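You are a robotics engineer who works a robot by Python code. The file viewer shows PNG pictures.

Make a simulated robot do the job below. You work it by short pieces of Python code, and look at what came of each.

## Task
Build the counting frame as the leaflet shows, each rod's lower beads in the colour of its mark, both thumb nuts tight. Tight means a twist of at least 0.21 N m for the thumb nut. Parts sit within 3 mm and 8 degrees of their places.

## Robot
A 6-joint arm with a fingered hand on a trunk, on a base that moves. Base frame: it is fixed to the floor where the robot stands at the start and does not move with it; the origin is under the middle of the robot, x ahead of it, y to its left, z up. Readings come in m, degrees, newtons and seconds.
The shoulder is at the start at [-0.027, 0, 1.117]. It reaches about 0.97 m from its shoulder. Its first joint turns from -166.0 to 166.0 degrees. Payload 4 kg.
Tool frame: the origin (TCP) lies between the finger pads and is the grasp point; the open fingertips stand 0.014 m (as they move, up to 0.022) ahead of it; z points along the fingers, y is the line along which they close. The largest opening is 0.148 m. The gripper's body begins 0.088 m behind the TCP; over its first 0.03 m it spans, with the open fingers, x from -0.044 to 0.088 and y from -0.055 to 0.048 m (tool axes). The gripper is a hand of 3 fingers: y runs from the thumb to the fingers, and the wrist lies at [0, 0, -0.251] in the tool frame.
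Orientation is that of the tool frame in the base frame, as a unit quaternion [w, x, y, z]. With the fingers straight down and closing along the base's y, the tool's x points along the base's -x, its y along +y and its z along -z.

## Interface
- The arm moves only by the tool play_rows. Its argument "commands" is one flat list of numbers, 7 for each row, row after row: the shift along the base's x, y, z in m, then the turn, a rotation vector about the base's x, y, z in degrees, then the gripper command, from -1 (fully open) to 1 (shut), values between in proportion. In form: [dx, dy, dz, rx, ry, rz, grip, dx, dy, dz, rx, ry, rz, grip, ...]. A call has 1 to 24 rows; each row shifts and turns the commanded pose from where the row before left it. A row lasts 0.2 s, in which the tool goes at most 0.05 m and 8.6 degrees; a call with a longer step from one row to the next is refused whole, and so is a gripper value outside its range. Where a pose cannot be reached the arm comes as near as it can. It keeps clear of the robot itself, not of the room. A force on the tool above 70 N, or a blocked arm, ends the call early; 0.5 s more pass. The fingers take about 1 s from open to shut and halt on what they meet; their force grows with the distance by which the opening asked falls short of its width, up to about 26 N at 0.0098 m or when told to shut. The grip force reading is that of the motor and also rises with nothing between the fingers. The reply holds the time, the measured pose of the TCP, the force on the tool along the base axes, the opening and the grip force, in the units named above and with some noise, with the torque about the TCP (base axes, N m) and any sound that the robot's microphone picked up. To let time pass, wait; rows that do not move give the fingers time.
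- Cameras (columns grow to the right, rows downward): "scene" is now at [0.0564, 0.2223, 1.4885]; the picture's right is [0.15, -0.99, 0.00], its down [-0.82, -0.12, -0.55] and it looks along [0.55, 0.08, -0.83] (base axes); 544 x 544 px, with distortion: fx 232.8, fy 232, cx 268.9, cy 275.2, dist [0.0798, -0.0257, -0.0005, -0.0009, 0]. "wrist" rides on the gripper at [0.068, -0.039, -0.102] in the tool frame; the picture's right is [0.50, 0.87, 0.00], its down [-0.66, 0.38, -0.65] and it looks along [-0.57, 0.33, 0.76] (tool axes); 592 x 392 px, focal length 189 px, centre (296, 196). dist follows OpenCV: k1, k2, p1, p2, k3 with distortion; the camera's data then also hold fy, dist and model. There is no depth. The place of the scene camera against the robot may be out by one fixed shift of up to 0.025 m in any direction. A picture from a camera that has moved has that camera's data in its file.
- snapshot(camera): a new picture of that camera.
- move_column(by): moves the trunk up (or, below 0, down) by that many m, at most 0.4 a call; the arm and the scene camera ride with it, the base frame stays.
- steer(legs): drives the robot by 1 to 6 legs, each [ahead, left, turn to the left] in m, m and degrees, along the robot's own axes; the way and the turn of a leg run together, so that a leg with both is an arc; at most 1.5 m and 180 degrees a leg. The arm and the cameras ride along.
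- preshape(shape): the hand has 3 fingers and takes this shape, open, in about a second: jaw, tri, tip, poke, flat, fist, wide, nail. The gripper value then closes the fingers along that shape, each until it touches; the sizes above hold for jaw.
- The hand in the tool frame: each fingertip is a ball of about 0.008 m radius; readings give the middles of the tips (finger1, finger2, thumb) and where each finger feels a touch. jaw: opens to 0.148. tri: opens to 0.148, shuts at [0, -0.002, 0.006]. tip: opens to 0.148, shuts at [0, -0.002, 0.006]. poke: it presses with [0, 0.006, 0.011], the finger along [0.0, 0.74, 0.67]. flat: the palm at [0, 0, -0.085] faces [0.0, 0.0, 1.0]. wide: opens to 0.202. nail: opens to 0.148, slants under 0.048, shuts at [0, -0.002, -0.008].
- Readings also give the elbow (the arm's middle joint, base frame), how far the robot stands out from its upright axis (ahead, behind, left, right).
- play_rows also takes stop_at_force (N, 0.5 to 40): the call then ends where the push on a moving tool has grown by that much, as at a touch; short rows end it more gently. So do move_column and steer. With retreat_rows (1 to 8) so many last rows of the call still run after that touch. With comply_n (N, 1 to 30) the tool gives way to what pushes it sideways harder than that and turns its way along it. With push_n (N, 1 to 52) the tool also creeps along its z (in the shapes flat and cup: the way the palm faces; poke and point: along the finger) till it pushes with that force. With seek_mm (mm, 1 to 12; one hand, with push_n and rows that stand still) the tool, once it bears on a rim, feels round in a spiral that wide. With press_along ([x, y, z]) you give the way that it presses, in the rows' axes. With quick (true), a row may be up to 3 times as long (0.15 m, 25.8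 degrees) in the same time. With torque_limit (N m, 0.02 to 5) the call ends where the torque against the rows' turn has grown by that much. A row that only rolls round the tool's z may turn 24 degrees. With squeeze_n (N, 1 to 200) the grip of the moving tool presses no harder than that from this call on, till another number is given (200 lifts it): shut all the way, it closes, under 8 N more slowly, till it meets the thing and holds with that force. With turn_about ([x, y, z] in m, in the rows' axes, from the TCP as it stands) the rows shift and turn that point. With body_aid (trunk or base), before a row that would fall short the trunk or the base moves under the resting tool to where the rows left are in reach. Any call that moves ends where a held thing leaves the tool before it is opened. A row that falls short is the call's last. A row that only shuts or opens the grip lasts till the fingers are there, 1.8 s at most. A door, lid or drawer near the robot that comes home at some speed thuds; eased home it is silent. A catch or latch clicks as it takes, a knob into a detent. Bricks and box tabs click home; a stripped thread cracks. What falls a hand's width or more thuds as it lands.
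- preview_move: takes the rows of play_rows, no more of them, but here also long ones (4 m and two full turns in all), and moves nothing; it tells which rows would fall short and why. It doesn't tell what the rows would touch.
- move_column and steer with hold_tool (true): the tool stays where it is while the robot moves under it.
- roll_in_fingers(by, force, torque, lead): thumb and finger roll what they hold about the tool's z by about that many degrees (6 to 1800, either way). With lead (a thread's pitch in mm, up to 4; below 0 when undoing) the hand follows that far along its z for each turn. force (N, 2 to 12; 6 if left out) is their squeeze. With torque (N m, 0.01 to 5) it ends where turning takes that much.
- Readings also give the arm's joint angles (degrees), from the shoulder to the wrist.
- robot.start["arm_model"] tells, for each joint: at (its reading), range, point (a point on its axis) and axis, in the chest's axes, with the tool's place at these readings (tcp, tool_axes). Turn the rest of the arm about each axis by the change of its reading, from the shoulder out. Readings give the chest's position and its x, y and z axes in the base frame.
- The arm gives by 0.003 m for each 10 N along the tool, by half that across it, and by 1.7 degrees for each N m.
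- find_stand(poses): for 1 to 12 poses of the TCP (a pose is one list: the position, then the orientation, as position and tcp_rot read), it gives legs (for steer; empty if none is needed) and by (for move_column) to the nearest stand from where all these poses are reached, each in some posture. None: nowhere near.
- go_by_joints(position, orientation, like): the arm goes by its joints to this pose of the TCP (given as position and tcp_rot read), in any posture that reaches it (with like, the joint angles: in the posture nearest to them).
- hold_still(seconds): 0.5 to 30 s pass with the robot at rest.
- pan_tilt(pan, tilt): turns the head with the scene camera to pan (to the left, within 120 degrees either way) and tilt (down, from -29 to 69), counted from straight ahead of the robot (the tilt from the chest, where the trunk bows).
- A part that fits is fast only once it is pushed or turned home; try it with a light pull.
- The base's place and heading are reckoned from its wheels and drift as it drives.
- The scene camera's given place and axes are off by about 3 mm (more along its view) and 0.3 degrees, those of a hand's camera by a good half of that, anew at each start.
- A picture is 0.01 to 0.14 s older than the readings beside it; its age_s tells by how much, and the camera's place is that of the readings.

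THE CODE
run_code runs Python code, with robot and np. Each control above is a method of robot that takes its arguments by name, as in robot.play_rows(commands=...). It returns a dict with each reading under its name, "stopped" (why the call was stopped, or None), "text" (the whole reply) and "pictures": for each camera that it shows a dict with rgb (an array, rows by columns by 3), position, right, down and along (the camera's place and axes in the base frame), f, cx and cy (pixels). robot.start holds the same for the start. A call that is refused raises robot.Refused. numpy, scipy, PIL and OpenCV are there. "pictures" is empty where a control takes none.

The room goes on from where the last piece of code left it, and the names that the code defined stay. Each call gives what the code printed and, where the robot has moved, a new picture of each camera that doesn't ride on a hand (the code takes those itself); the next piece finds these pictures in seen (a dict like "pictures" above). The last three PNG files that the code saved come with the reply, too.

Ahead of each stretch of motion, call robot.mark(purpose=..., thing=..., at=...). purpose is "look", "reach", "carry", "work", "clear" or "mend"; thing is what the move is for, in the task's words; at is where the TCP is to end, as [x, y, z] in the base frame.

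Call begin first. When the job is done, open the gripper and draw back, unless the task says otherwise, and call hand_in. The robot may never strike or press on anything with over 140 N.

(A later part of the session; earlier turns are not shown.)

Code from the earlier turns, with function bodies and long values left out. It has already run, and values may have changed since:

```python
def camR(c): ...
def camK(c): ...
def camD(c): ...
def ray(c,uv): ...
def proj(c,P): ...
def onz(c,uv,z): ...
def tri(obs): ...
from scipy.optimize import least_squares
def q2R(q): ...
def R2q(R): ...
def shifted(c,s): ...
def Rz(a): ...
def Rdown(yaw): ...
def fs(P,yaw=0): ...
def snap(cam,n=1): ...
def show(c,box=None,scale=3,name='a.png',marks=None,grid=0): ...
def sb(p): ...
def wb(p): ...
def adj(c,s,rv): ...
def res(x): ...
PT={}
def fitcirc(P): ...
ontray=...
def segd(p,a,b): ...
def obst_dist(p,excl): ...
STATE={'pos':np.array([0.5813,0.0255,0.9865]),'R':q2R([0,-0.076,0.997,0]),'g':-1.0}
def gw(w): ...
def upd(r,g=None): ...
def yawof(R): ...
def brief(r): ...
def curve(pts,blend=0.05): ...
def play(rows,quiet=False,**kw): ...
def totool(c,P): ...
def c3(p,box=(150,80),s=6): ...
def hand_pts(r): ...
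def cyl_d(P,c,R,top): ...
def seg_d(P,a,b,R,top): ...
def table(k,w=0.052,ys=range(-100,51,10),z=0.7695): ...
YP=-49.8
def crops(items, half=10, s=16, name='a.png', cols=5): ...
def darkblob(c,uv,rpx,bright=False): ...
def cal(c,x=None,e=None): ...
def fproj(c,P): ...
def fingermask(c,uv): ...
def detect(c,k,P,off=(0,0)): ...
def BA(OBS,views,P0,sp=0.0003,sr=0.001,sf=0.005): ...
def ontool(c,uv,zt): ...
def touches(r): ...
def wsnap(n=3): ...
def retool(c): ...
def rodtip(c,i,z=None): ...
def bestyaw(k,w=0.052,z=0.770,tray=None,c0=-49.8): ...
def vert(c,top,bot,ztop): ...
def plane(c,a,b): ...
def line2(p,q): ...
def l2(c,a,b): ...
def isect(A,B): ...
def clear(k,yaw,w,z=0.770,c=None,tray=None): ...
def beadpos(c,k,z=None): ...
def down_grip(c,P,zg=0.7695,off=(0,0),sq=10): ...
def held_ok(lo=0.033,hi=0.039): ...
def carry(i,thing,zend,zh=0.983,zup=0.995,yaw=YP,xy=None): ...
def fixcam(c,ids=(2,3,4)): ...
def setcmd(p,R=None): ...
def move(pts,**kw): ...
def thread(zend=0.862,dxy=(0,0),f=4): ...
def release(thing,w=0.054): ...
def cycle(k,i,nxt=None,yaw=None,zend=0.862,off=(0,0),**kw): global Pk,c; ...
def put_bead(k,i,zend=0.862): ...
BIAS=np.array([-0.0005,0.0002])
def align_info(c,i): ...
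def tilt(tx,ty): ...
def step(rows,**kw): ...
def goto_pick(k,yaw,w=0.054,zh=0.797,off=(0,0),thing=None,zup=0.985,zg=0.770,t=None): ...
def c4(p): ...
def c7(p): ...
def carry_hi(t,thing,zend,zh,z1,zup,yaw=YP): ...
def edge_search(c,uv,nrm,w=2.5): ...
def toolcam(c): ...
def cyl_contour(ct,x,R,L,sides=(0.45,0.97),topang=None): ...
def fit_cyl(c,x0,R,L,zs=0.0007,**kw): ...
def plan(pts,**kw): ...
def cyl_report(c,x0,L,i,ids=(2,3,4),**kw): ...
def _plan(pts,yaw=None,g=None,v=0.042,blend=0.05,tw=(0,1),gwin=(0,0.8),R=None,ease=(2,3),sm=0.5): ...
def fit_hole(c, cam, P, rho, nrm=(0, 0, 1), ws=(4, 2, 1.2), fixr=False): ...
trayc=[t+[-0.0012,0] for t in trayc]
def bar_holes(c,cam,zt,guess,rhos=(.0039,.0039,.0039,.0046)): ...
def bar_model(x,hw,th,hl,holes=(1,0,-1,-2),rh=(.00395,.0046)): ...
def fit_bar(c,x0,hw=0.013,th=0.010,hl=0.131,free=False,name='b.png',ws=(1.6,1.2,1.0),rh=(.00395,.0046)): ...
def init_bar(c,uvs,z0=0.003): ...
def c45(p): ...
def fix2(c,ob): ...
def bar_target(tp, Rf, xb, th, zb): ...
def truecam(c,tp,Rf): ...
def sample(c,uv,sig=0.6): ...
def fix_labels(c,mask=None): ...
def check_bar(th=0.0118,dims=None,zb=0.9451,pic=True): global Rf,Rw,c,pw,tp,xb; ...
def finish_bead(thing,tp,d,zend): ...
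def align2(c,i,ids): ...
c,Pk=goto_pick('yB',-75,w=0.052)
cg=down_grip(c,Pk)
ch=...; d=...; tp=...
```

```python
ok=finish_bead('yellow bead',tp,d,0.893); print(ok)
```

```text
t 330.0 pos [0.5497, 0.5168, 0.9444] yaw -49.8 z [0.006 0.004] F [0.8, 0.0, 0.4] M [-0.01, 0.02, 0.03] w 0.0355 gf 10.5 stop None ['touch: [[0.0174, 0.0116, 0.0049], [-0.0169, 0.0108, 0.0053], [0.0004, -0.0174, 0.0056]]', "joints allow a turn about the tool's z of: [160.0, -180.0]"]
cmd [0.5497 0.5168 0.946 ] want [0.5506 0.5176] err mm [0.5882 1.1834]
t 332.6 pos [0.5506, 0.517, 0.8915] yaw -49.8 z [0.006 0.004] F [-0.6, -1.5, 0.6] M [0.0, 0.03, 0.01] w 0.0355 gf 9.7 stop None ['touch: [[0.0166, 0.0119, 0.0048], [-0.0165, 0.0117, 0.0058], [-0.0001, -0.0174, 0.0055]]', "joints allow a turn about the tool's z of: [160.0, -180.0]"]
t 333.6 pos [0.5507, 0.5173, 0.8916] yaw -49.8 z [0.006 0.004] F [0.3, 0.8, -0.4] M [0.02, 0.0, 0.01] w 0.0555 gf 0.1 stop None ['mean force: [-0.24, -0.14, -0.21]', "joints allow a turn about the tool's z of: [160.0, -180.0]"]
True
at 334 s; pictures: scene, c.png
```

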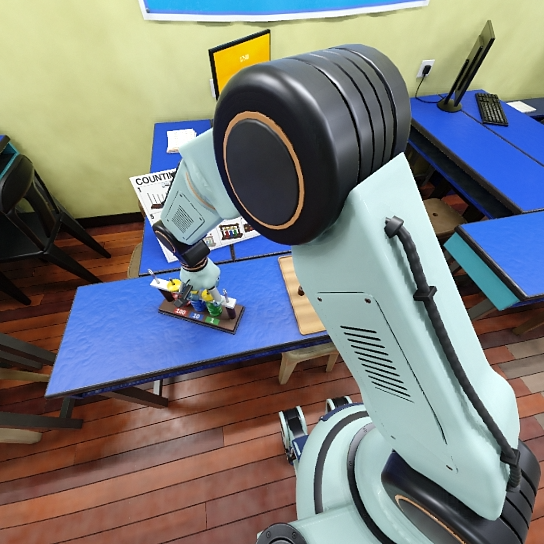

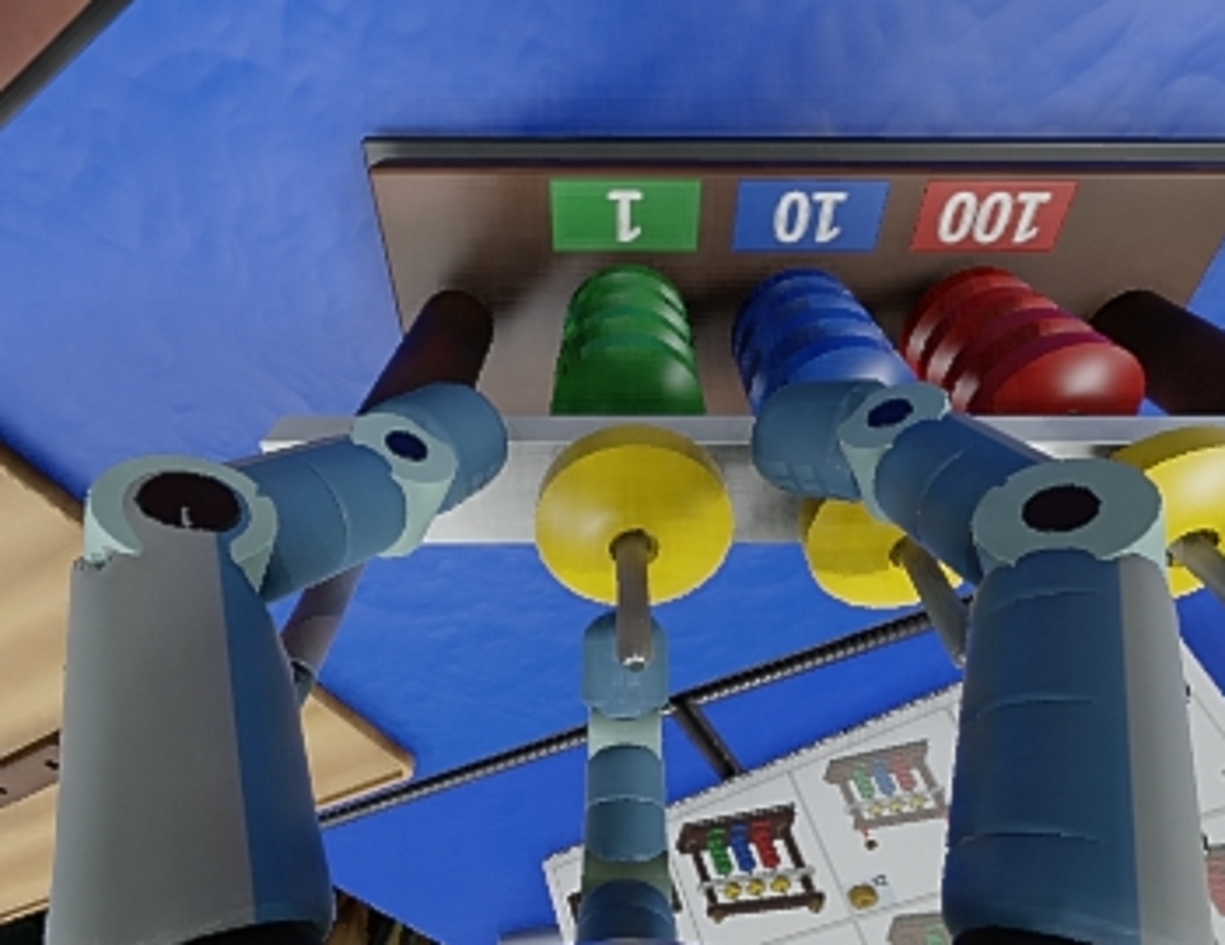

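```python
for k in ('sL','sB'):
    print(k,PT[k],[(y,round(clear(k,y,0.040,z=0.784)[0],4)) for y in (-50,-60,-70,-80,-90)])
print(trayc, {k:PT[k] for k in PT if k.startswith('rod')})
```

```text
sL [0.6156 0.2301 0.7889] [(-50, np.float64(0.0124)), (-60, np.float64(0.0127)), (-70, np.float64(0.0135)), (-80, np.float64(0.015)), (-90, np.float64(0.0172))]
sB [0.741  0.142  0.7889] [(-50, np.float64(0.0178)), (-60, np.float64(0.016)), (-70, np.float64(0.0151)), (-80, np.float64(0.0156)), (-90, np.float64(0.0177))]
[array([0.776 , 0.3018]), array([ 0.8405, -0.1502]), array([ 0.5363, -0.202 ]), array([0.4626, 0.2506])] {'rod1': array([0.6082, 0.6731, 0.9411]), 'rod2': array([0.5893, 0.6215, 0.9226]), 'rod3': array([0.5705, 0.57  , 0.9226]), 'rod4': array([0.5516, 0.5184, 0.9226]), 'rod5': array([0.5327, 0.4669, 0.9411])}
at 334 s; pictures: none, as the robot has not moved
```

```python
c,Pk=goto_pick('sL',-60,w=0.040,zh=0.814,zg=0.784)
uvh,xh,rms=fit_hole(c,cal(c),Pk if Pk is not None else PT['sL'],0.005); print(uvh,xh,rms)
```

```text
t 336.8 pos [0.6159, 0.2305, 0.8131] yaw -60.2 z [-0.002  0.004] F [0.3, 0.2, 0.6] M [0.0, 0.0, -0.01] w 0.0391 gf 0.0 stop None ["joints allow a turn about the tool's z of: [190.0, -150.0]"]
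seen [0.6163 0.2302 0.7889] expected [0.6156 0.2301 0.7889] tool [0.6176 0.2312 0.8136]
[296.7745 165.6328] [0.6165 0.2297 0.0051] 0.3187438459524419
at 337 s; pictures: scene, a.png
```

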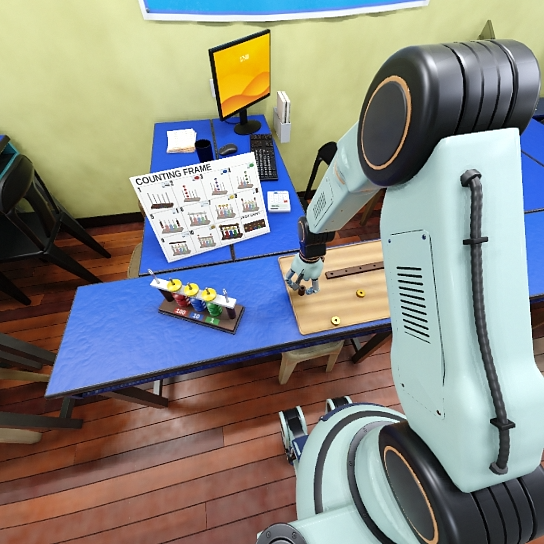

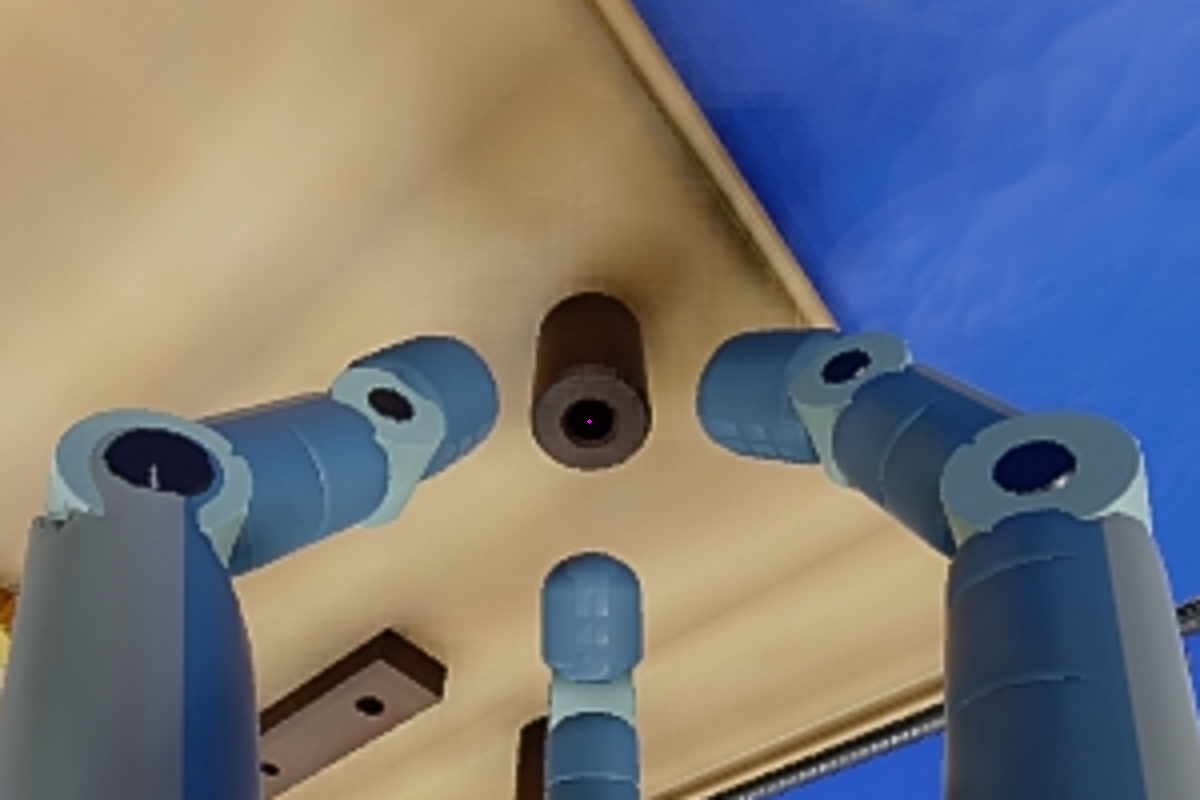

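```python
cg=down_grip(c,Pk,zg=0.785)
if cg is not None and held_ok(0.018,0.024):
    ontray.discard('sL'); zgrip=cg['tp'][2]; print('grip z',zgrip)
    ch=carry_hi(PT['rod1'][:2],'short spacer',0.906,zh=0.992,z1=0.90,zup=1.005)
    show(ch,(150,40,450,260),4,'a.png')
    xs,axb,sh=cyl_report(ch,[0,0,zgrip-0.7889,0,0],0.0345,1,ids=(2,3,4),sides=(0.6,0.97))
else:
    cx=wsnap(); show(cx,(100,20,500,300),3,'a.png')
```

```text
t 338.4 pos [0.6149, 0.2302, 0.7837] yaw -60.3 z [-0.002  0.001] F [-0.5, 0.3, 0.0] M [-0.04, 0.01, 0.0] w 0.0391 gf 0.0 stop None ["joints allow a turn about the tool's z of: [190.0, -150.0]"]
t 339.8 pos [0.6148, 0.2302, 0.7837] yaw -60.2 z [-0.002  0.001] F [-0.2, -0.2, 0.8] M [-0.01, 0.01, -0.04] w 0.0178 gf 9.9 stop None ['mean force: [0.1, -0.14, 0.19]', 'touch: [[0.0114, 0.0067, 0.0058], [-0.0122, 0.0066, 0.0069], [0.0001, -0.0103, 0.0057]]', "joints allow a turn about the tool's z of: [190.0, -150.0]"]
[[0.0114, 0.0067, 0.0058], [-0.0122, 0.0066, 0.0069], [0.0001, -0.0103, 0.0057]] [[0.0151, 0.0089, 0.0063], [-0.0162, 0.0095, 0.0057], [0.0003, -0.0149, 0.0064]]
at 340 s; pictures: scene, a.png
```

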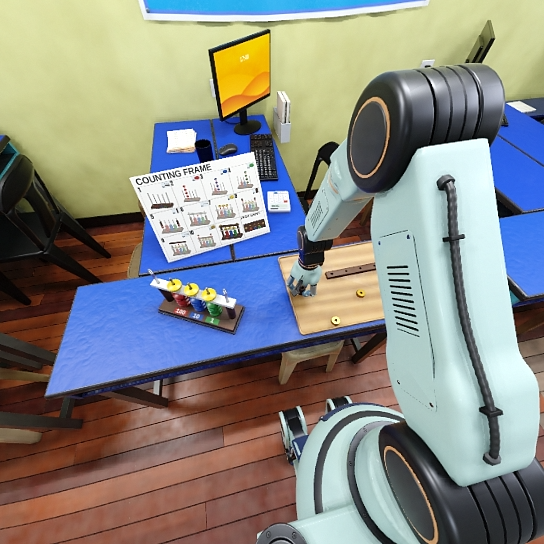

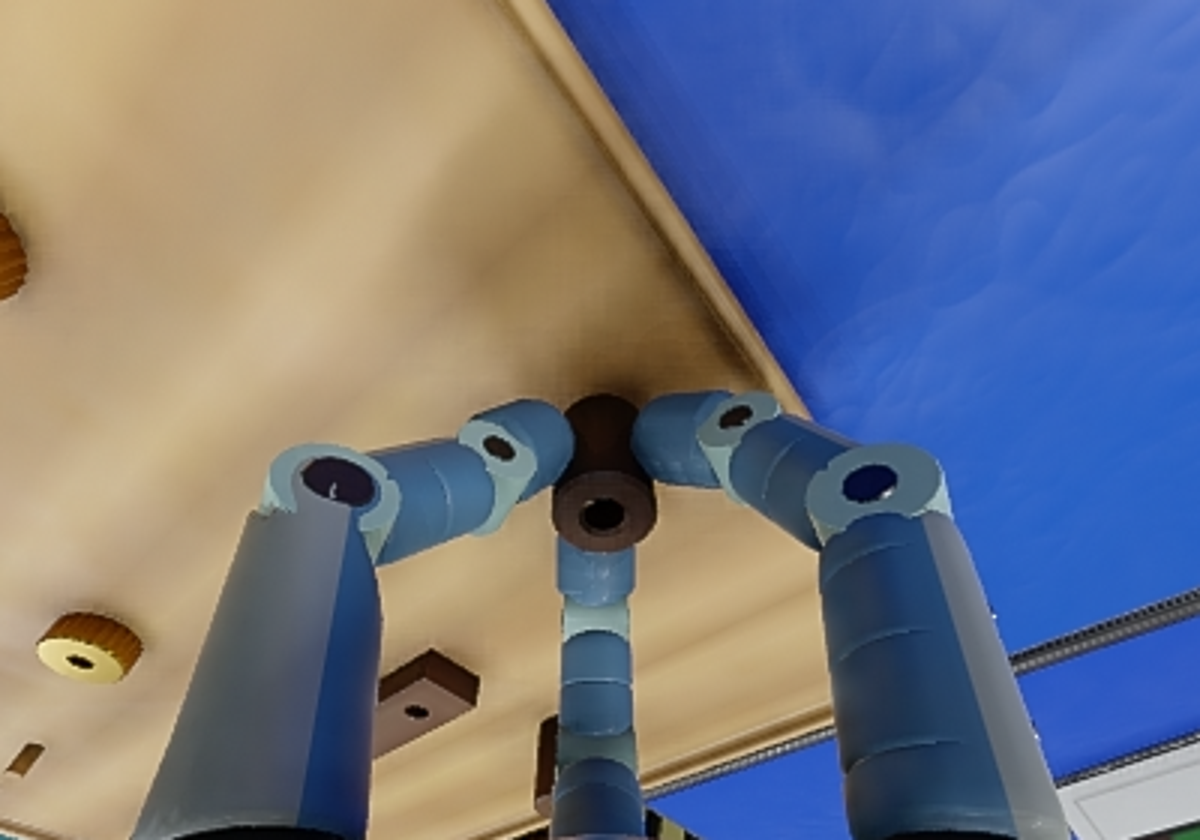

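```python
ontray.discard('sL'); zgrip=cg['tp'][2]; print('grip z',zgrip)
ch=carry_hi(PT['rod1'][:2],'short spacer',0.906,zh=0.990,z1=0.90,zup=1.005)
show(ch,(130,40,430,260),4,'a.png',marks=fproj(cal(ch),[PT['rod%d'%j] for j in (1,2,3,4,5)]))
xs,axb,sh=cyl_report(ch,[0,0,zgrip-0.7889,0,0],0.0345,1,ids=(2,3,4),sides=(0.7,0.97))
```

```text
grip z 0.7849576495044395
t 343.8 pos [0.607, 0.6732, 0.9888] yaw -49.8 z [ 0.004 -0.002] F [0.4, 0.7, 0.3] M [-0.02, -0.02, 0.01] w 0.0178 gf 9.8 stop None ['touch: [[0.0109, 0.0071, 0.0063], [-0.0126, 0.0073, 0.006], [-0.0005, -0.0101, 0.0059]]', "joints allow a turn about the tool's z of: [160.0, -180.0]"]
cyl [  -3.1114    3.8939   -3.9431   47.0553 -118.626 ] rms 0.5271994175569764 n 45 / 46
fix [-0.3163 -0.8139  1.1222] [ 0.01 -0.15  0.03  0.04 -0.09  0.15] axis [-0.117  -0.0368 -0.9924] foot [0.6089 0.6726 0.9576] shift mm [ -0.7399   0.5151 -16.5139]
at 344 s; pictures: scene, a.png, b.png
```

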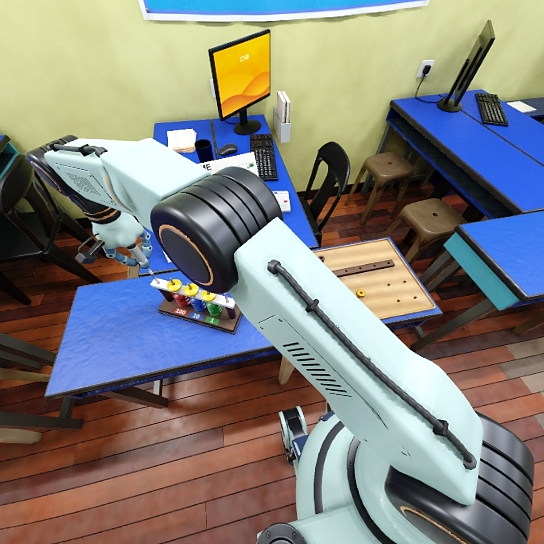

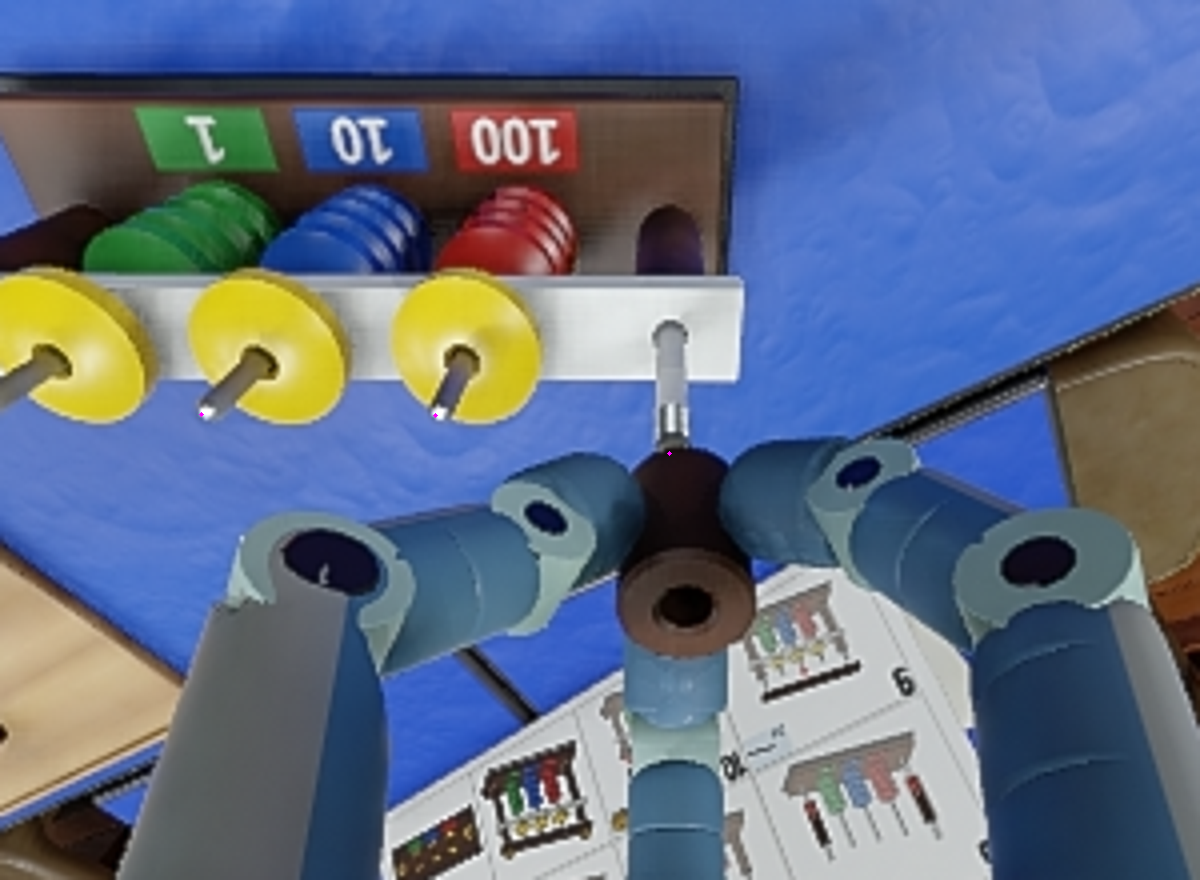

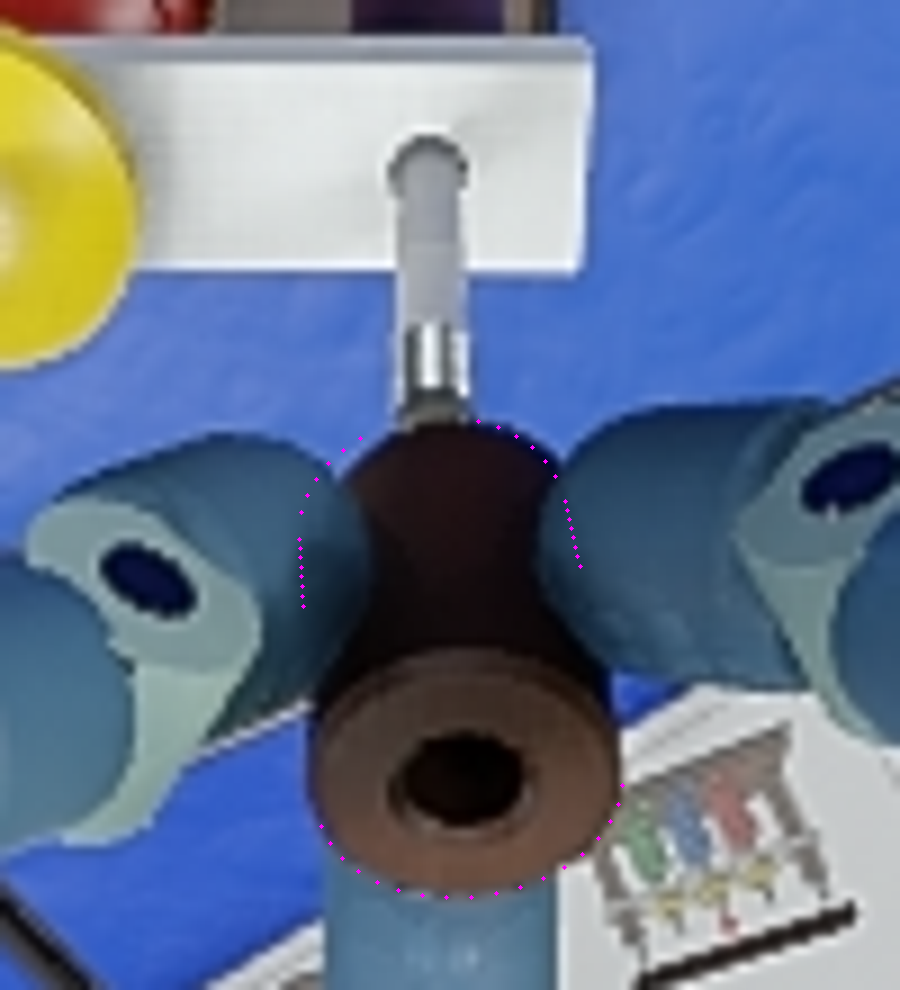

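```python
def sp_contour(ct,x,R,L):
    top=x[:3]; ax=np.array([x[3],x[4],1.]); ax/=np.linalg.norm(ax); v=ct['position']-top; e1=v-ax*(v@ax); D=np.linalg.norm(e1); e1/=D; e2=np.cross(ax,e1)
    P=[];T=[]
    for a in np.radians(np.linspace(90,270,22)):
        P.append(top+0.0005*ax+(R-0.0003)*(np.cos(a)*e1+np.sin(a)*e2));T.append(-np.sin(a)*e1+np.cos(a)*e2)
    for a in np.radians(np.linspace(-48,48,16)):
        P.append(top+(L-0.0007)*ax+R*(np.cos(a)*e1+np.sin(a)*e2));T.append(-np.sin(a)*e1+np.cos(a)*e2)
    P=np.array(P);uv=fproj(ct,P);t=fproj(ct,P+1e-4*np.array(T))-uv;t/=np.linalg.norm(t,axis=1)[:,None]
    return uv,np.c_[-t[:,1],t[:,0]]
def fit_sp(c,x0,R,L,zs=0.0005,draw=True):
    ct=toolcam(c); x=np.array(x0,float)
    for it,w in enumerate((3,2,1.5,1.2)):
        uv,n=sp_contour(ct,x,R,L); q,s=edge_search(c,uv,n,w); ok=s>6
        def res(x):
            uv,n=sp_contour(ct,x,R,L); return np.r_[(((uv-q)*n).sum(1)/0.3)[ok],(x[2]-x0[2])/zs]
        f=least_squares(res,x,loss='soft_l1',x_scale=[1e-3]*3+[1e-2]*2); x=f.x
    print('cyl',x*1000,'rms',np.sqrt(np.mean(f.fun[:-1]**2))*.3,'n',ok.sum(),'/',len(ok))
    if draw: show(c,(250,125,350,225),9,'b.png',marks=sp_contour(ct,x,R,L)[0])
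    return x
def sp_report(c,x0,L,i,ids,zs=0.0005):
    e,rs,n=fixcam(c,ids);xs=fit_sp(c,x0,0.012,L,zs=zs)
    ax=np.array([xs[3],xs[4],1]);ax/=np.linalg.norm(ax);foot=c['tp']+e+c['tR']@(xs[:3]+L*ax); axb=c['tR']@ax
    print('fix',e*1000,rs,'axis',axb,'foot',foot,'shift mm',(PT['rod%d'%i]-foot)*1000); return xs,axb,PT['rod%d'%i][:2]-foot[:2]
print('on tray'); xg0=fit_sp(cg,[0,0.001,zgrip-0.7889,0,0],0.012,0.0345)
for zs in (0.00002,0.002):
    for L in (0.034,0.035,0.036):
        print(zs,L); xs,axb,sh=sp_report(ch,[-0.001,0.002,zgrip-0.7889,0,0],L,1,(2,3,4),zs=zs)
print(fitcirc(touches(STATE['r'])))
```

```text
on tray
cyl [ -1.9494   2.5281  -4.4961  33.412  -16.2377] rms 0.1948527505479836 n 38 / 38
2e-05 0.034
cyl [ -3.1183   3.3665  -3.9428  69.654  -40.983 ] rms 0.17125920653470939 n 38 / 38
fix [-0.3163 -0.8139  1.1222] [ 0.01 -0.15  0.03  0.04 -0.09  0.15] axis [-0.0729  0.0301 -0.9969] foot [0.6101 0.6745 0.958 ] shift mm [ -1.8989  -1.4333 -16.8566]
2e-05 0.035
cyl [ -2.8091   3.1987  -3.9428  38.7784 -22.4508] rms 0.1843061676090255 n 38 / 38
fix [-0.3163 -0.8139  1.1222] [ 0.01 -0.15  0.03  0.04 -0.09  0.15] axis [-0.039   0.0185 -0.9991] foot [0.6109 0.6743 0.9569] shift mm [ -2.6839  -1.1862 -15.7828]
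2e-05 0.036
cyl [-2.5609  3.0568 -3.9429 13.7962 -8.467 ] rms 0.19023508727489682 n 38 / 38
fix [-0.3163 -0.8139  1.1222] [ 0.01 -0.15  0.03  0.04 -0.09  0.15] axis [-0.0123  0.0084 -0.9999] foot [0.6115 0.674  0.9559] shift mm [ -3.3395  -0.9404 -14.7537]
0.002 0.034
cyl [ -1.1106   2.1308  -5.7505  21.8503 -12.9149] rms 0.1436564656168155 n 38 / 38
fix [-0.3163 -0.8139  1.1222] [ 0.01 -0.15  0.03  0.04 -0.09  0.15] axis [-0.0209  0.0117 -0.9997] foot [0.6096 0.6746 0.9597] shift mm [ -1.4238  -1.5415 -18.5637]
0.002 0.035
cyl [-0.6416  1.8282 -5.9886 -6.8939  4.926 ] rms 0.14010813577565645 n 38 / 38
fix [-0.3163 -0.8139  1.1222] [ 0.01 -0.15  0.03  0.04 -0.09  0.15] axis [ 0.0113  0.0013 -0.9999] foot [0.6102 0.6744 0.9589] shift mm [ -1.9942  -1.3494 -17.7932]
0.002 0.036
cyl [ -0.3688   1.6326  -6.0812 -28.2768  19.7694] rms 0.15798519836691996 n 38 / 38
fix [-0.3163 -0.8139  1.1222] [ 0.01 -0.15  0.03  0.04 -0.09  0.15] axis [ 0.0364 -0.0055 -0.9993] foot [0.6108 0.6743 0.958 ] shift mm [ -2.5837  -1.1886 -16.9072]
(array([-0.0009,  0.0025]), np.float64(0.012642198699336716))
at 344 s; pictures: b.png
```

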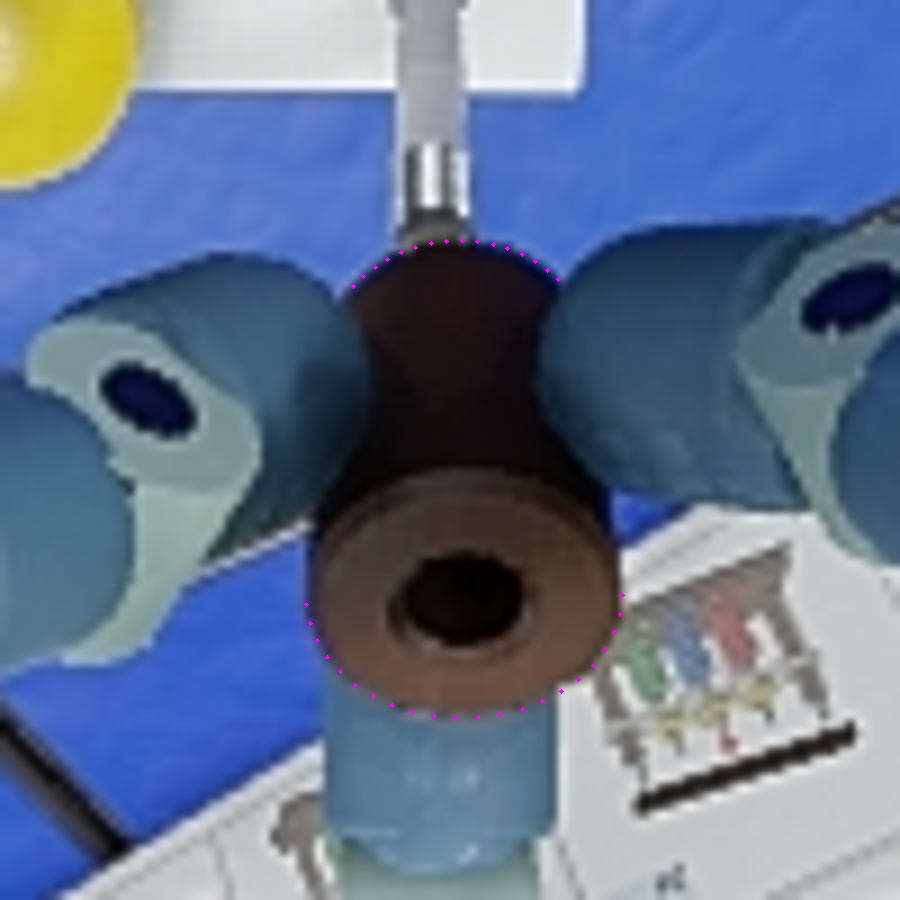

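```python
def finish_sp(ch,sh,i,ids,foot_dz,x0):
    e=fixcam(ch,ids)[0]; tp=ch['tp']+e
    C=STATE['pos'][:2].copy(); want=tp[:2]+sh; t=C+0.6*sh+0.4*(want-C)
    r=move([[t[0],t[1],STATE['pos'][2]-0.007],[t[0],t[1],0.9411+foot_dz+0.005]],yaw=YP,v=0.012,blend=0.004,ease=(1,2))
    c=wsnap(); xs,axb,s2=sp_report(c,x0,0.035,i,ids,zs=0.0003)
    return c,s2
xs,axb,sh=sp_report(ch,[-0.001,0.002,-0.006,0,0],0.035,1,(2,3,4),zs=0.002)
c3,s2=finish_sp(ch,sh,1,(2,3,4),0.029,xs)
if np.linalg.norm(s2)<0.002:
    ok=thread(0.9045,dxy=0.7*s2); print(ok,STATE['pos'])
    c4=wsnap(); show(c4,(130,40,470,290),3.5,'a.png')
```

```text
cyl [ -0.3997   1.6502  -6.2166 -11.3091   9.1715] rms 0.1434476046487371 n 38 / 38
fix [-0.3163 -0.8139  1.1222] [ 0.01 -0.15  0.03  0.04 -0.09  0.15] axis [ 0.0174  0.0006 -0.9998] foot [0.6101 0.6745 0.9591] shift mm [ -1.9146  -1.3964 -18.0235]
t 344.6 pos [0.6062, 0.6724, 0.9733] yaw -49.7 z [0.006 0.004] F [0.6, 0.5, 0.7] M [0.07, 0.0, 0.03] w 0.0178 gf 10.4 stop None ['touch: [[0.0107, 0.0065, 0.0059], [-0.0121, 0.0067, 0.0052], [0.0005, -0.0096, 0.0061]]', "joints allow a turn about the tool's z of: [160.0, -180.0]"]
cyl [ -0.3718   1.6145  -6.2434 -12.0109   9.1648] rms 0.14538483537759256 n 38 / 38
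fix [ 0.1032  0.0455 -0.0539] [-0.05  0.04  0.1  -0.03 -0.04 -0.  ] axis [ 0.0202  0.0002 -0.9998] foot [0.6085 0.6731 0.9448] shift mm [-0.3273  0.014  -3.6526]
t 347.8 pos [0.6057, 0.6726, 0.9037] yaw -49.7 z [0.006 0.004] F [0.1, -1.1, 3.2] M [0.02, -0.02, -0.01] w 0.018 gf 9.9 stop None ['touch: [[0.0097, 0.0067, 0.0056], [-0.012, 0.0062, 0.0065], [-0.0002, -0.0096, 0.0059]]', "joints allow a turn about the tool's z of: [160.0, -180.0]"]
True [0.606  0.672  0.9045]
at 348 s; pictures: scene, b.png, a.png
```

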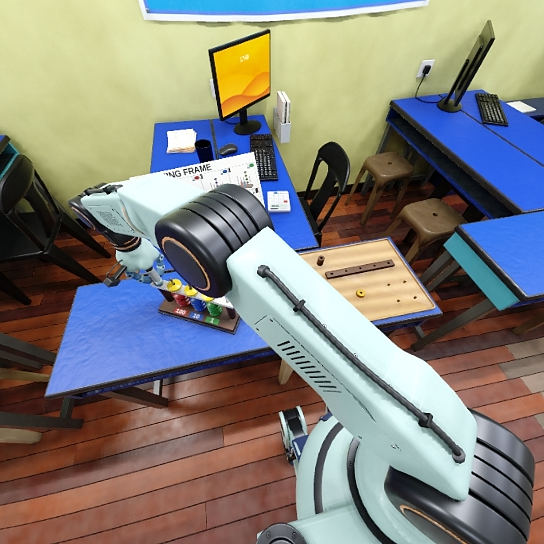

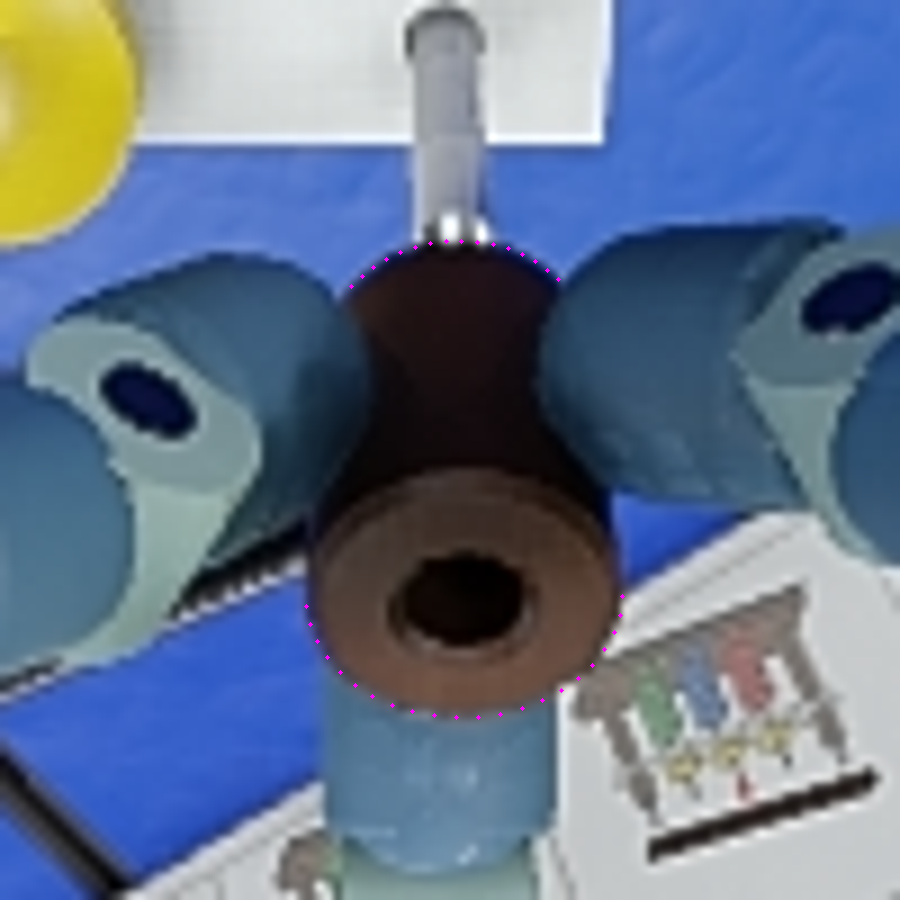

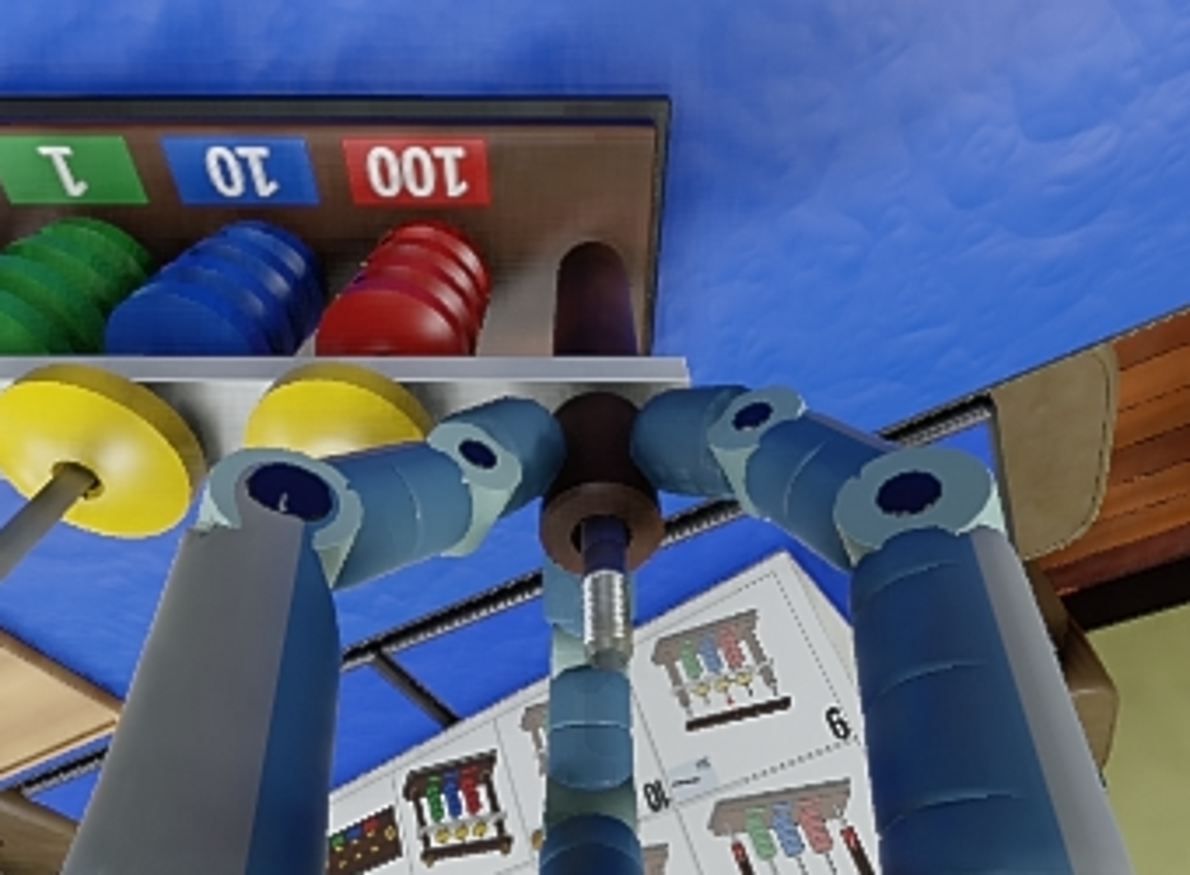

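```python
cth=wsnap(6); show(cth,(280,170,325,245),14,'b.png')
release('short spacer',w=0.040)
c,Pk=goto_pick('sB',-60,w=0.040,zh=0.814,zg=0.784)
```

```text
t 348.8 pos [0.6051, 0.6723, 0.9027] yaw -49.8 z [0.004 0.005] F [-0.1, 0.4, -0.1] M [0.02, 0.01, 0.04] w 0.0409 gf 0.1 stop None ['mean force: [0.32, -0.05, 1.48]', "joints allow a turn about the tool's z of: [160.0, -180.0]"]
t 353.0 pos [0.74, 0.1433, 0.8133] yaw -60.0 z [0.003 0.001] F [0.4, 0.3, 0.4] M [-0.02, 0.04, -0.01] w 0.0408 gf 0.1 stop None ["joints allow a turn about the tool's z of: [200.0, -140.0]"]
seen [0.7389 0.1422 0.7889] expected [0.741  0.142  0.7889] tool [0.74   0.1423 0.8116]
at 353 s; pictures: scene, b.png, c.png, a.png
```

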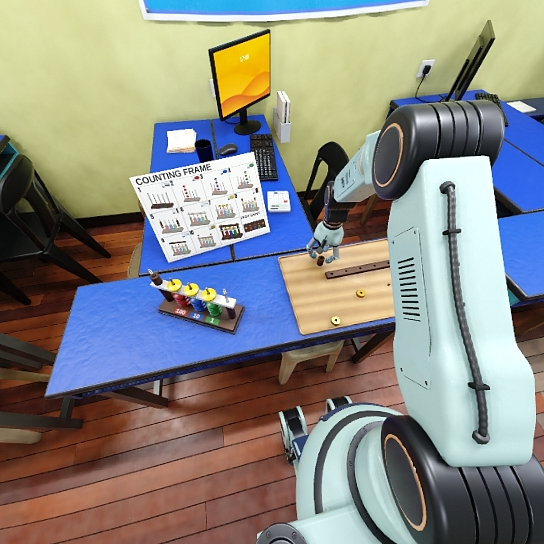

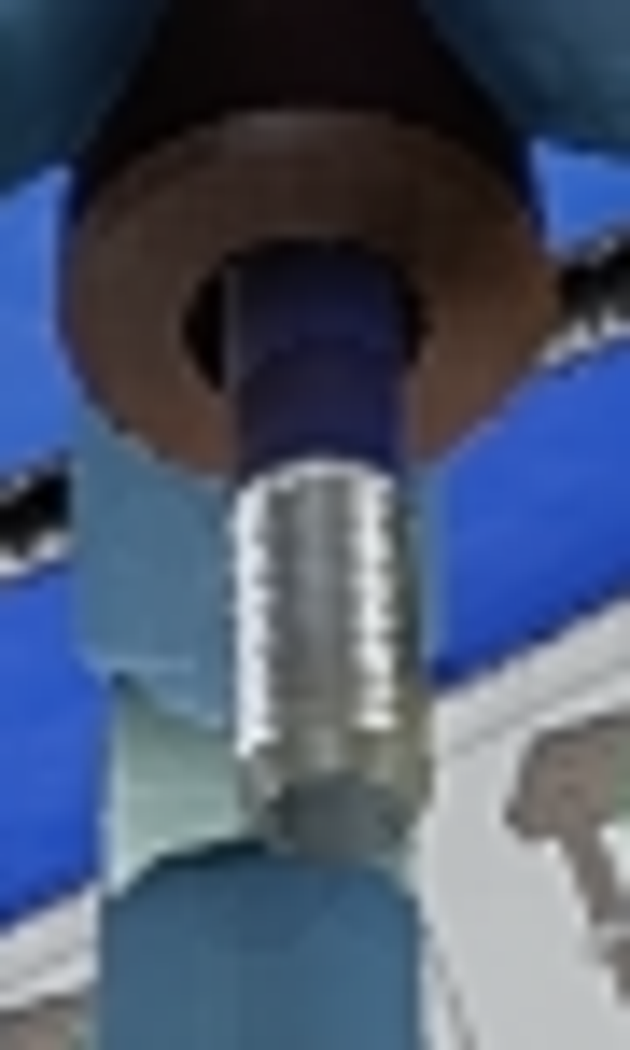

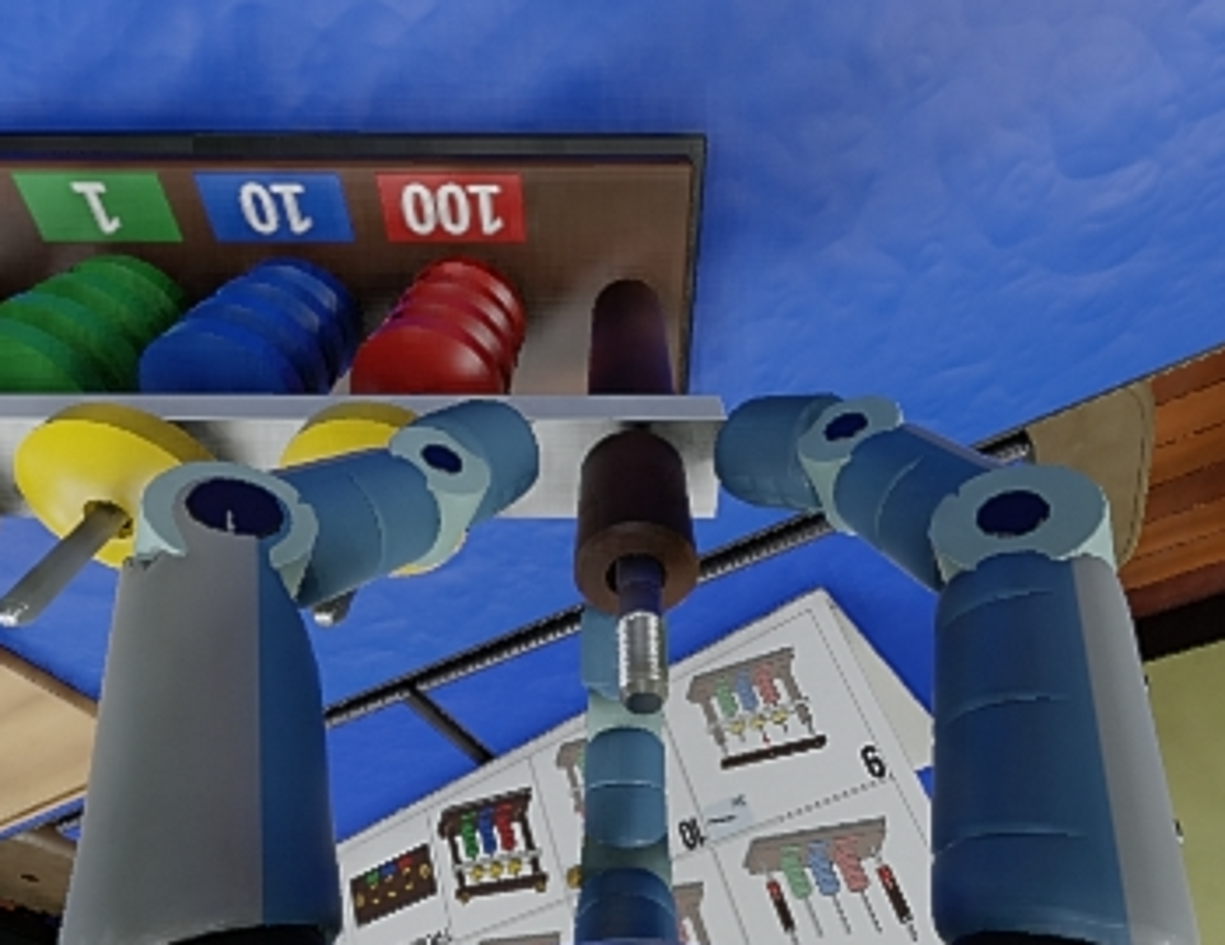

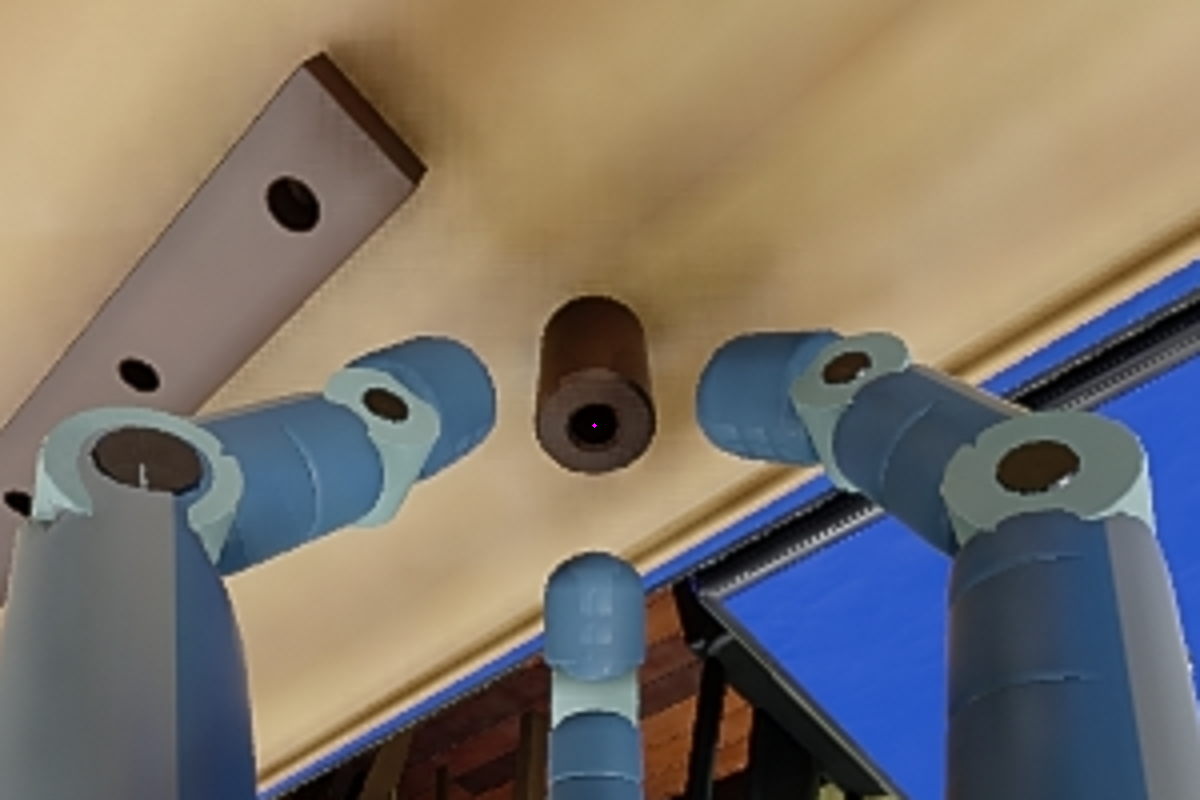

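```python
csB=c
cg=down_grip(c,Pk,zg=0.785)
if cg is not None and held_ok(0.016,0.024):
    ontray.discard('sB'); zgrip=cg['tp'][2]; print('grip z',zgrip)
    ch=carry_hi(PT['rod5'][:2]+[-0.0015,-0.0008],'short spacer',0.9045,zh=0.990,z1=0.90,zup=1.005)
    show(ch,(170,40,470,260),4,'a.png',marks=fproj(cal(ch),[PT['rod%d'%j] for j in (1,2,3,4,5)]))
    xs,axb,sh=sp_report(ch,[-0.0005,0.0018,-0.006,0,0],0.035,5,(2,3,4),zs=0.002); print(fitcirc(touches(STATE['r'])))
else:
    cx=wsnap(); show(cx,(100,20,500,300),3,'a.png')
```

```text
t 354.6 pos [0.7393, 0.143, 0.7858] yaw -60.0 z [0.003 0.001] F [0.1, 0.2, -0.5] M [-0.03, 0.02, -0.02] w 0.0408 gf 0.0 stop None ["joints allow a turn about the tool's z of: [200.0, -140.0]"]
t 356.3 pos [0.7393, 0.1429, 0.7859] yaw -60.0 z [0.003 0.001] F [-0.5, 0.5, 0.1] M [0.02, 0.01, 0.0] w 0.0205 gf 9.8 stop None ['mean force: [0.04, -0.03, 0.29]', 'touch: [[0.0107, 0.0057, 0.005], [-0.0093, 0.0044, 0.0053], [0.0013, -0.013, 0.0047]]', "joints allow a turn about the tool's z of: [200.0, -140.0]"]
[[0.0107, 0.0057, 0.005], [-0.0093, 0.0044, 0.0053], [0.0013, -0.013, 0.0047]] [[0.0148, 0.0092, 0.0052], [-0.0134, 0.0089, 0.0047], [0.0, -0.0175, 0.0052]]
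grip z 0.7841864795087937
t 359.9 pos [0.5307, 0.4677, 0.99] yaw -50.1 z [ 0.    -0.004] F [0.8, 0.0, 0.4] M [0.0, 0.0, -0.02] w 0.0212 gf 10.0 stop None ['touch: [[0.0121, 0.0045, 0.005], [-0.0089, 0.0048, 0.0053], [0.0016, -0.013, 0.0053]]', "joints allow a turn about the tool's z of: [160.0, -170.0]"]
cyl [  2.5749  -2.0447  -6.2182 -44.0401  26.972 ] rms 0.17405533685453958 n 38 / 38
fix [0.5537 0.3109 0.5805] [ 0.01 -0.2   0.02  0.25 -0.   -0.  ] axis [ 0.0495 -0.0205 -0.9986] foot [0.5287 0.4665 0.9621] shift mm [  4.0152   0.3348 -21.0251]
(array([ 0.0015, -0.0011]), np.float64(0.01194914442041121))
at 360 s; pictures: scene, a.png, b.png
```

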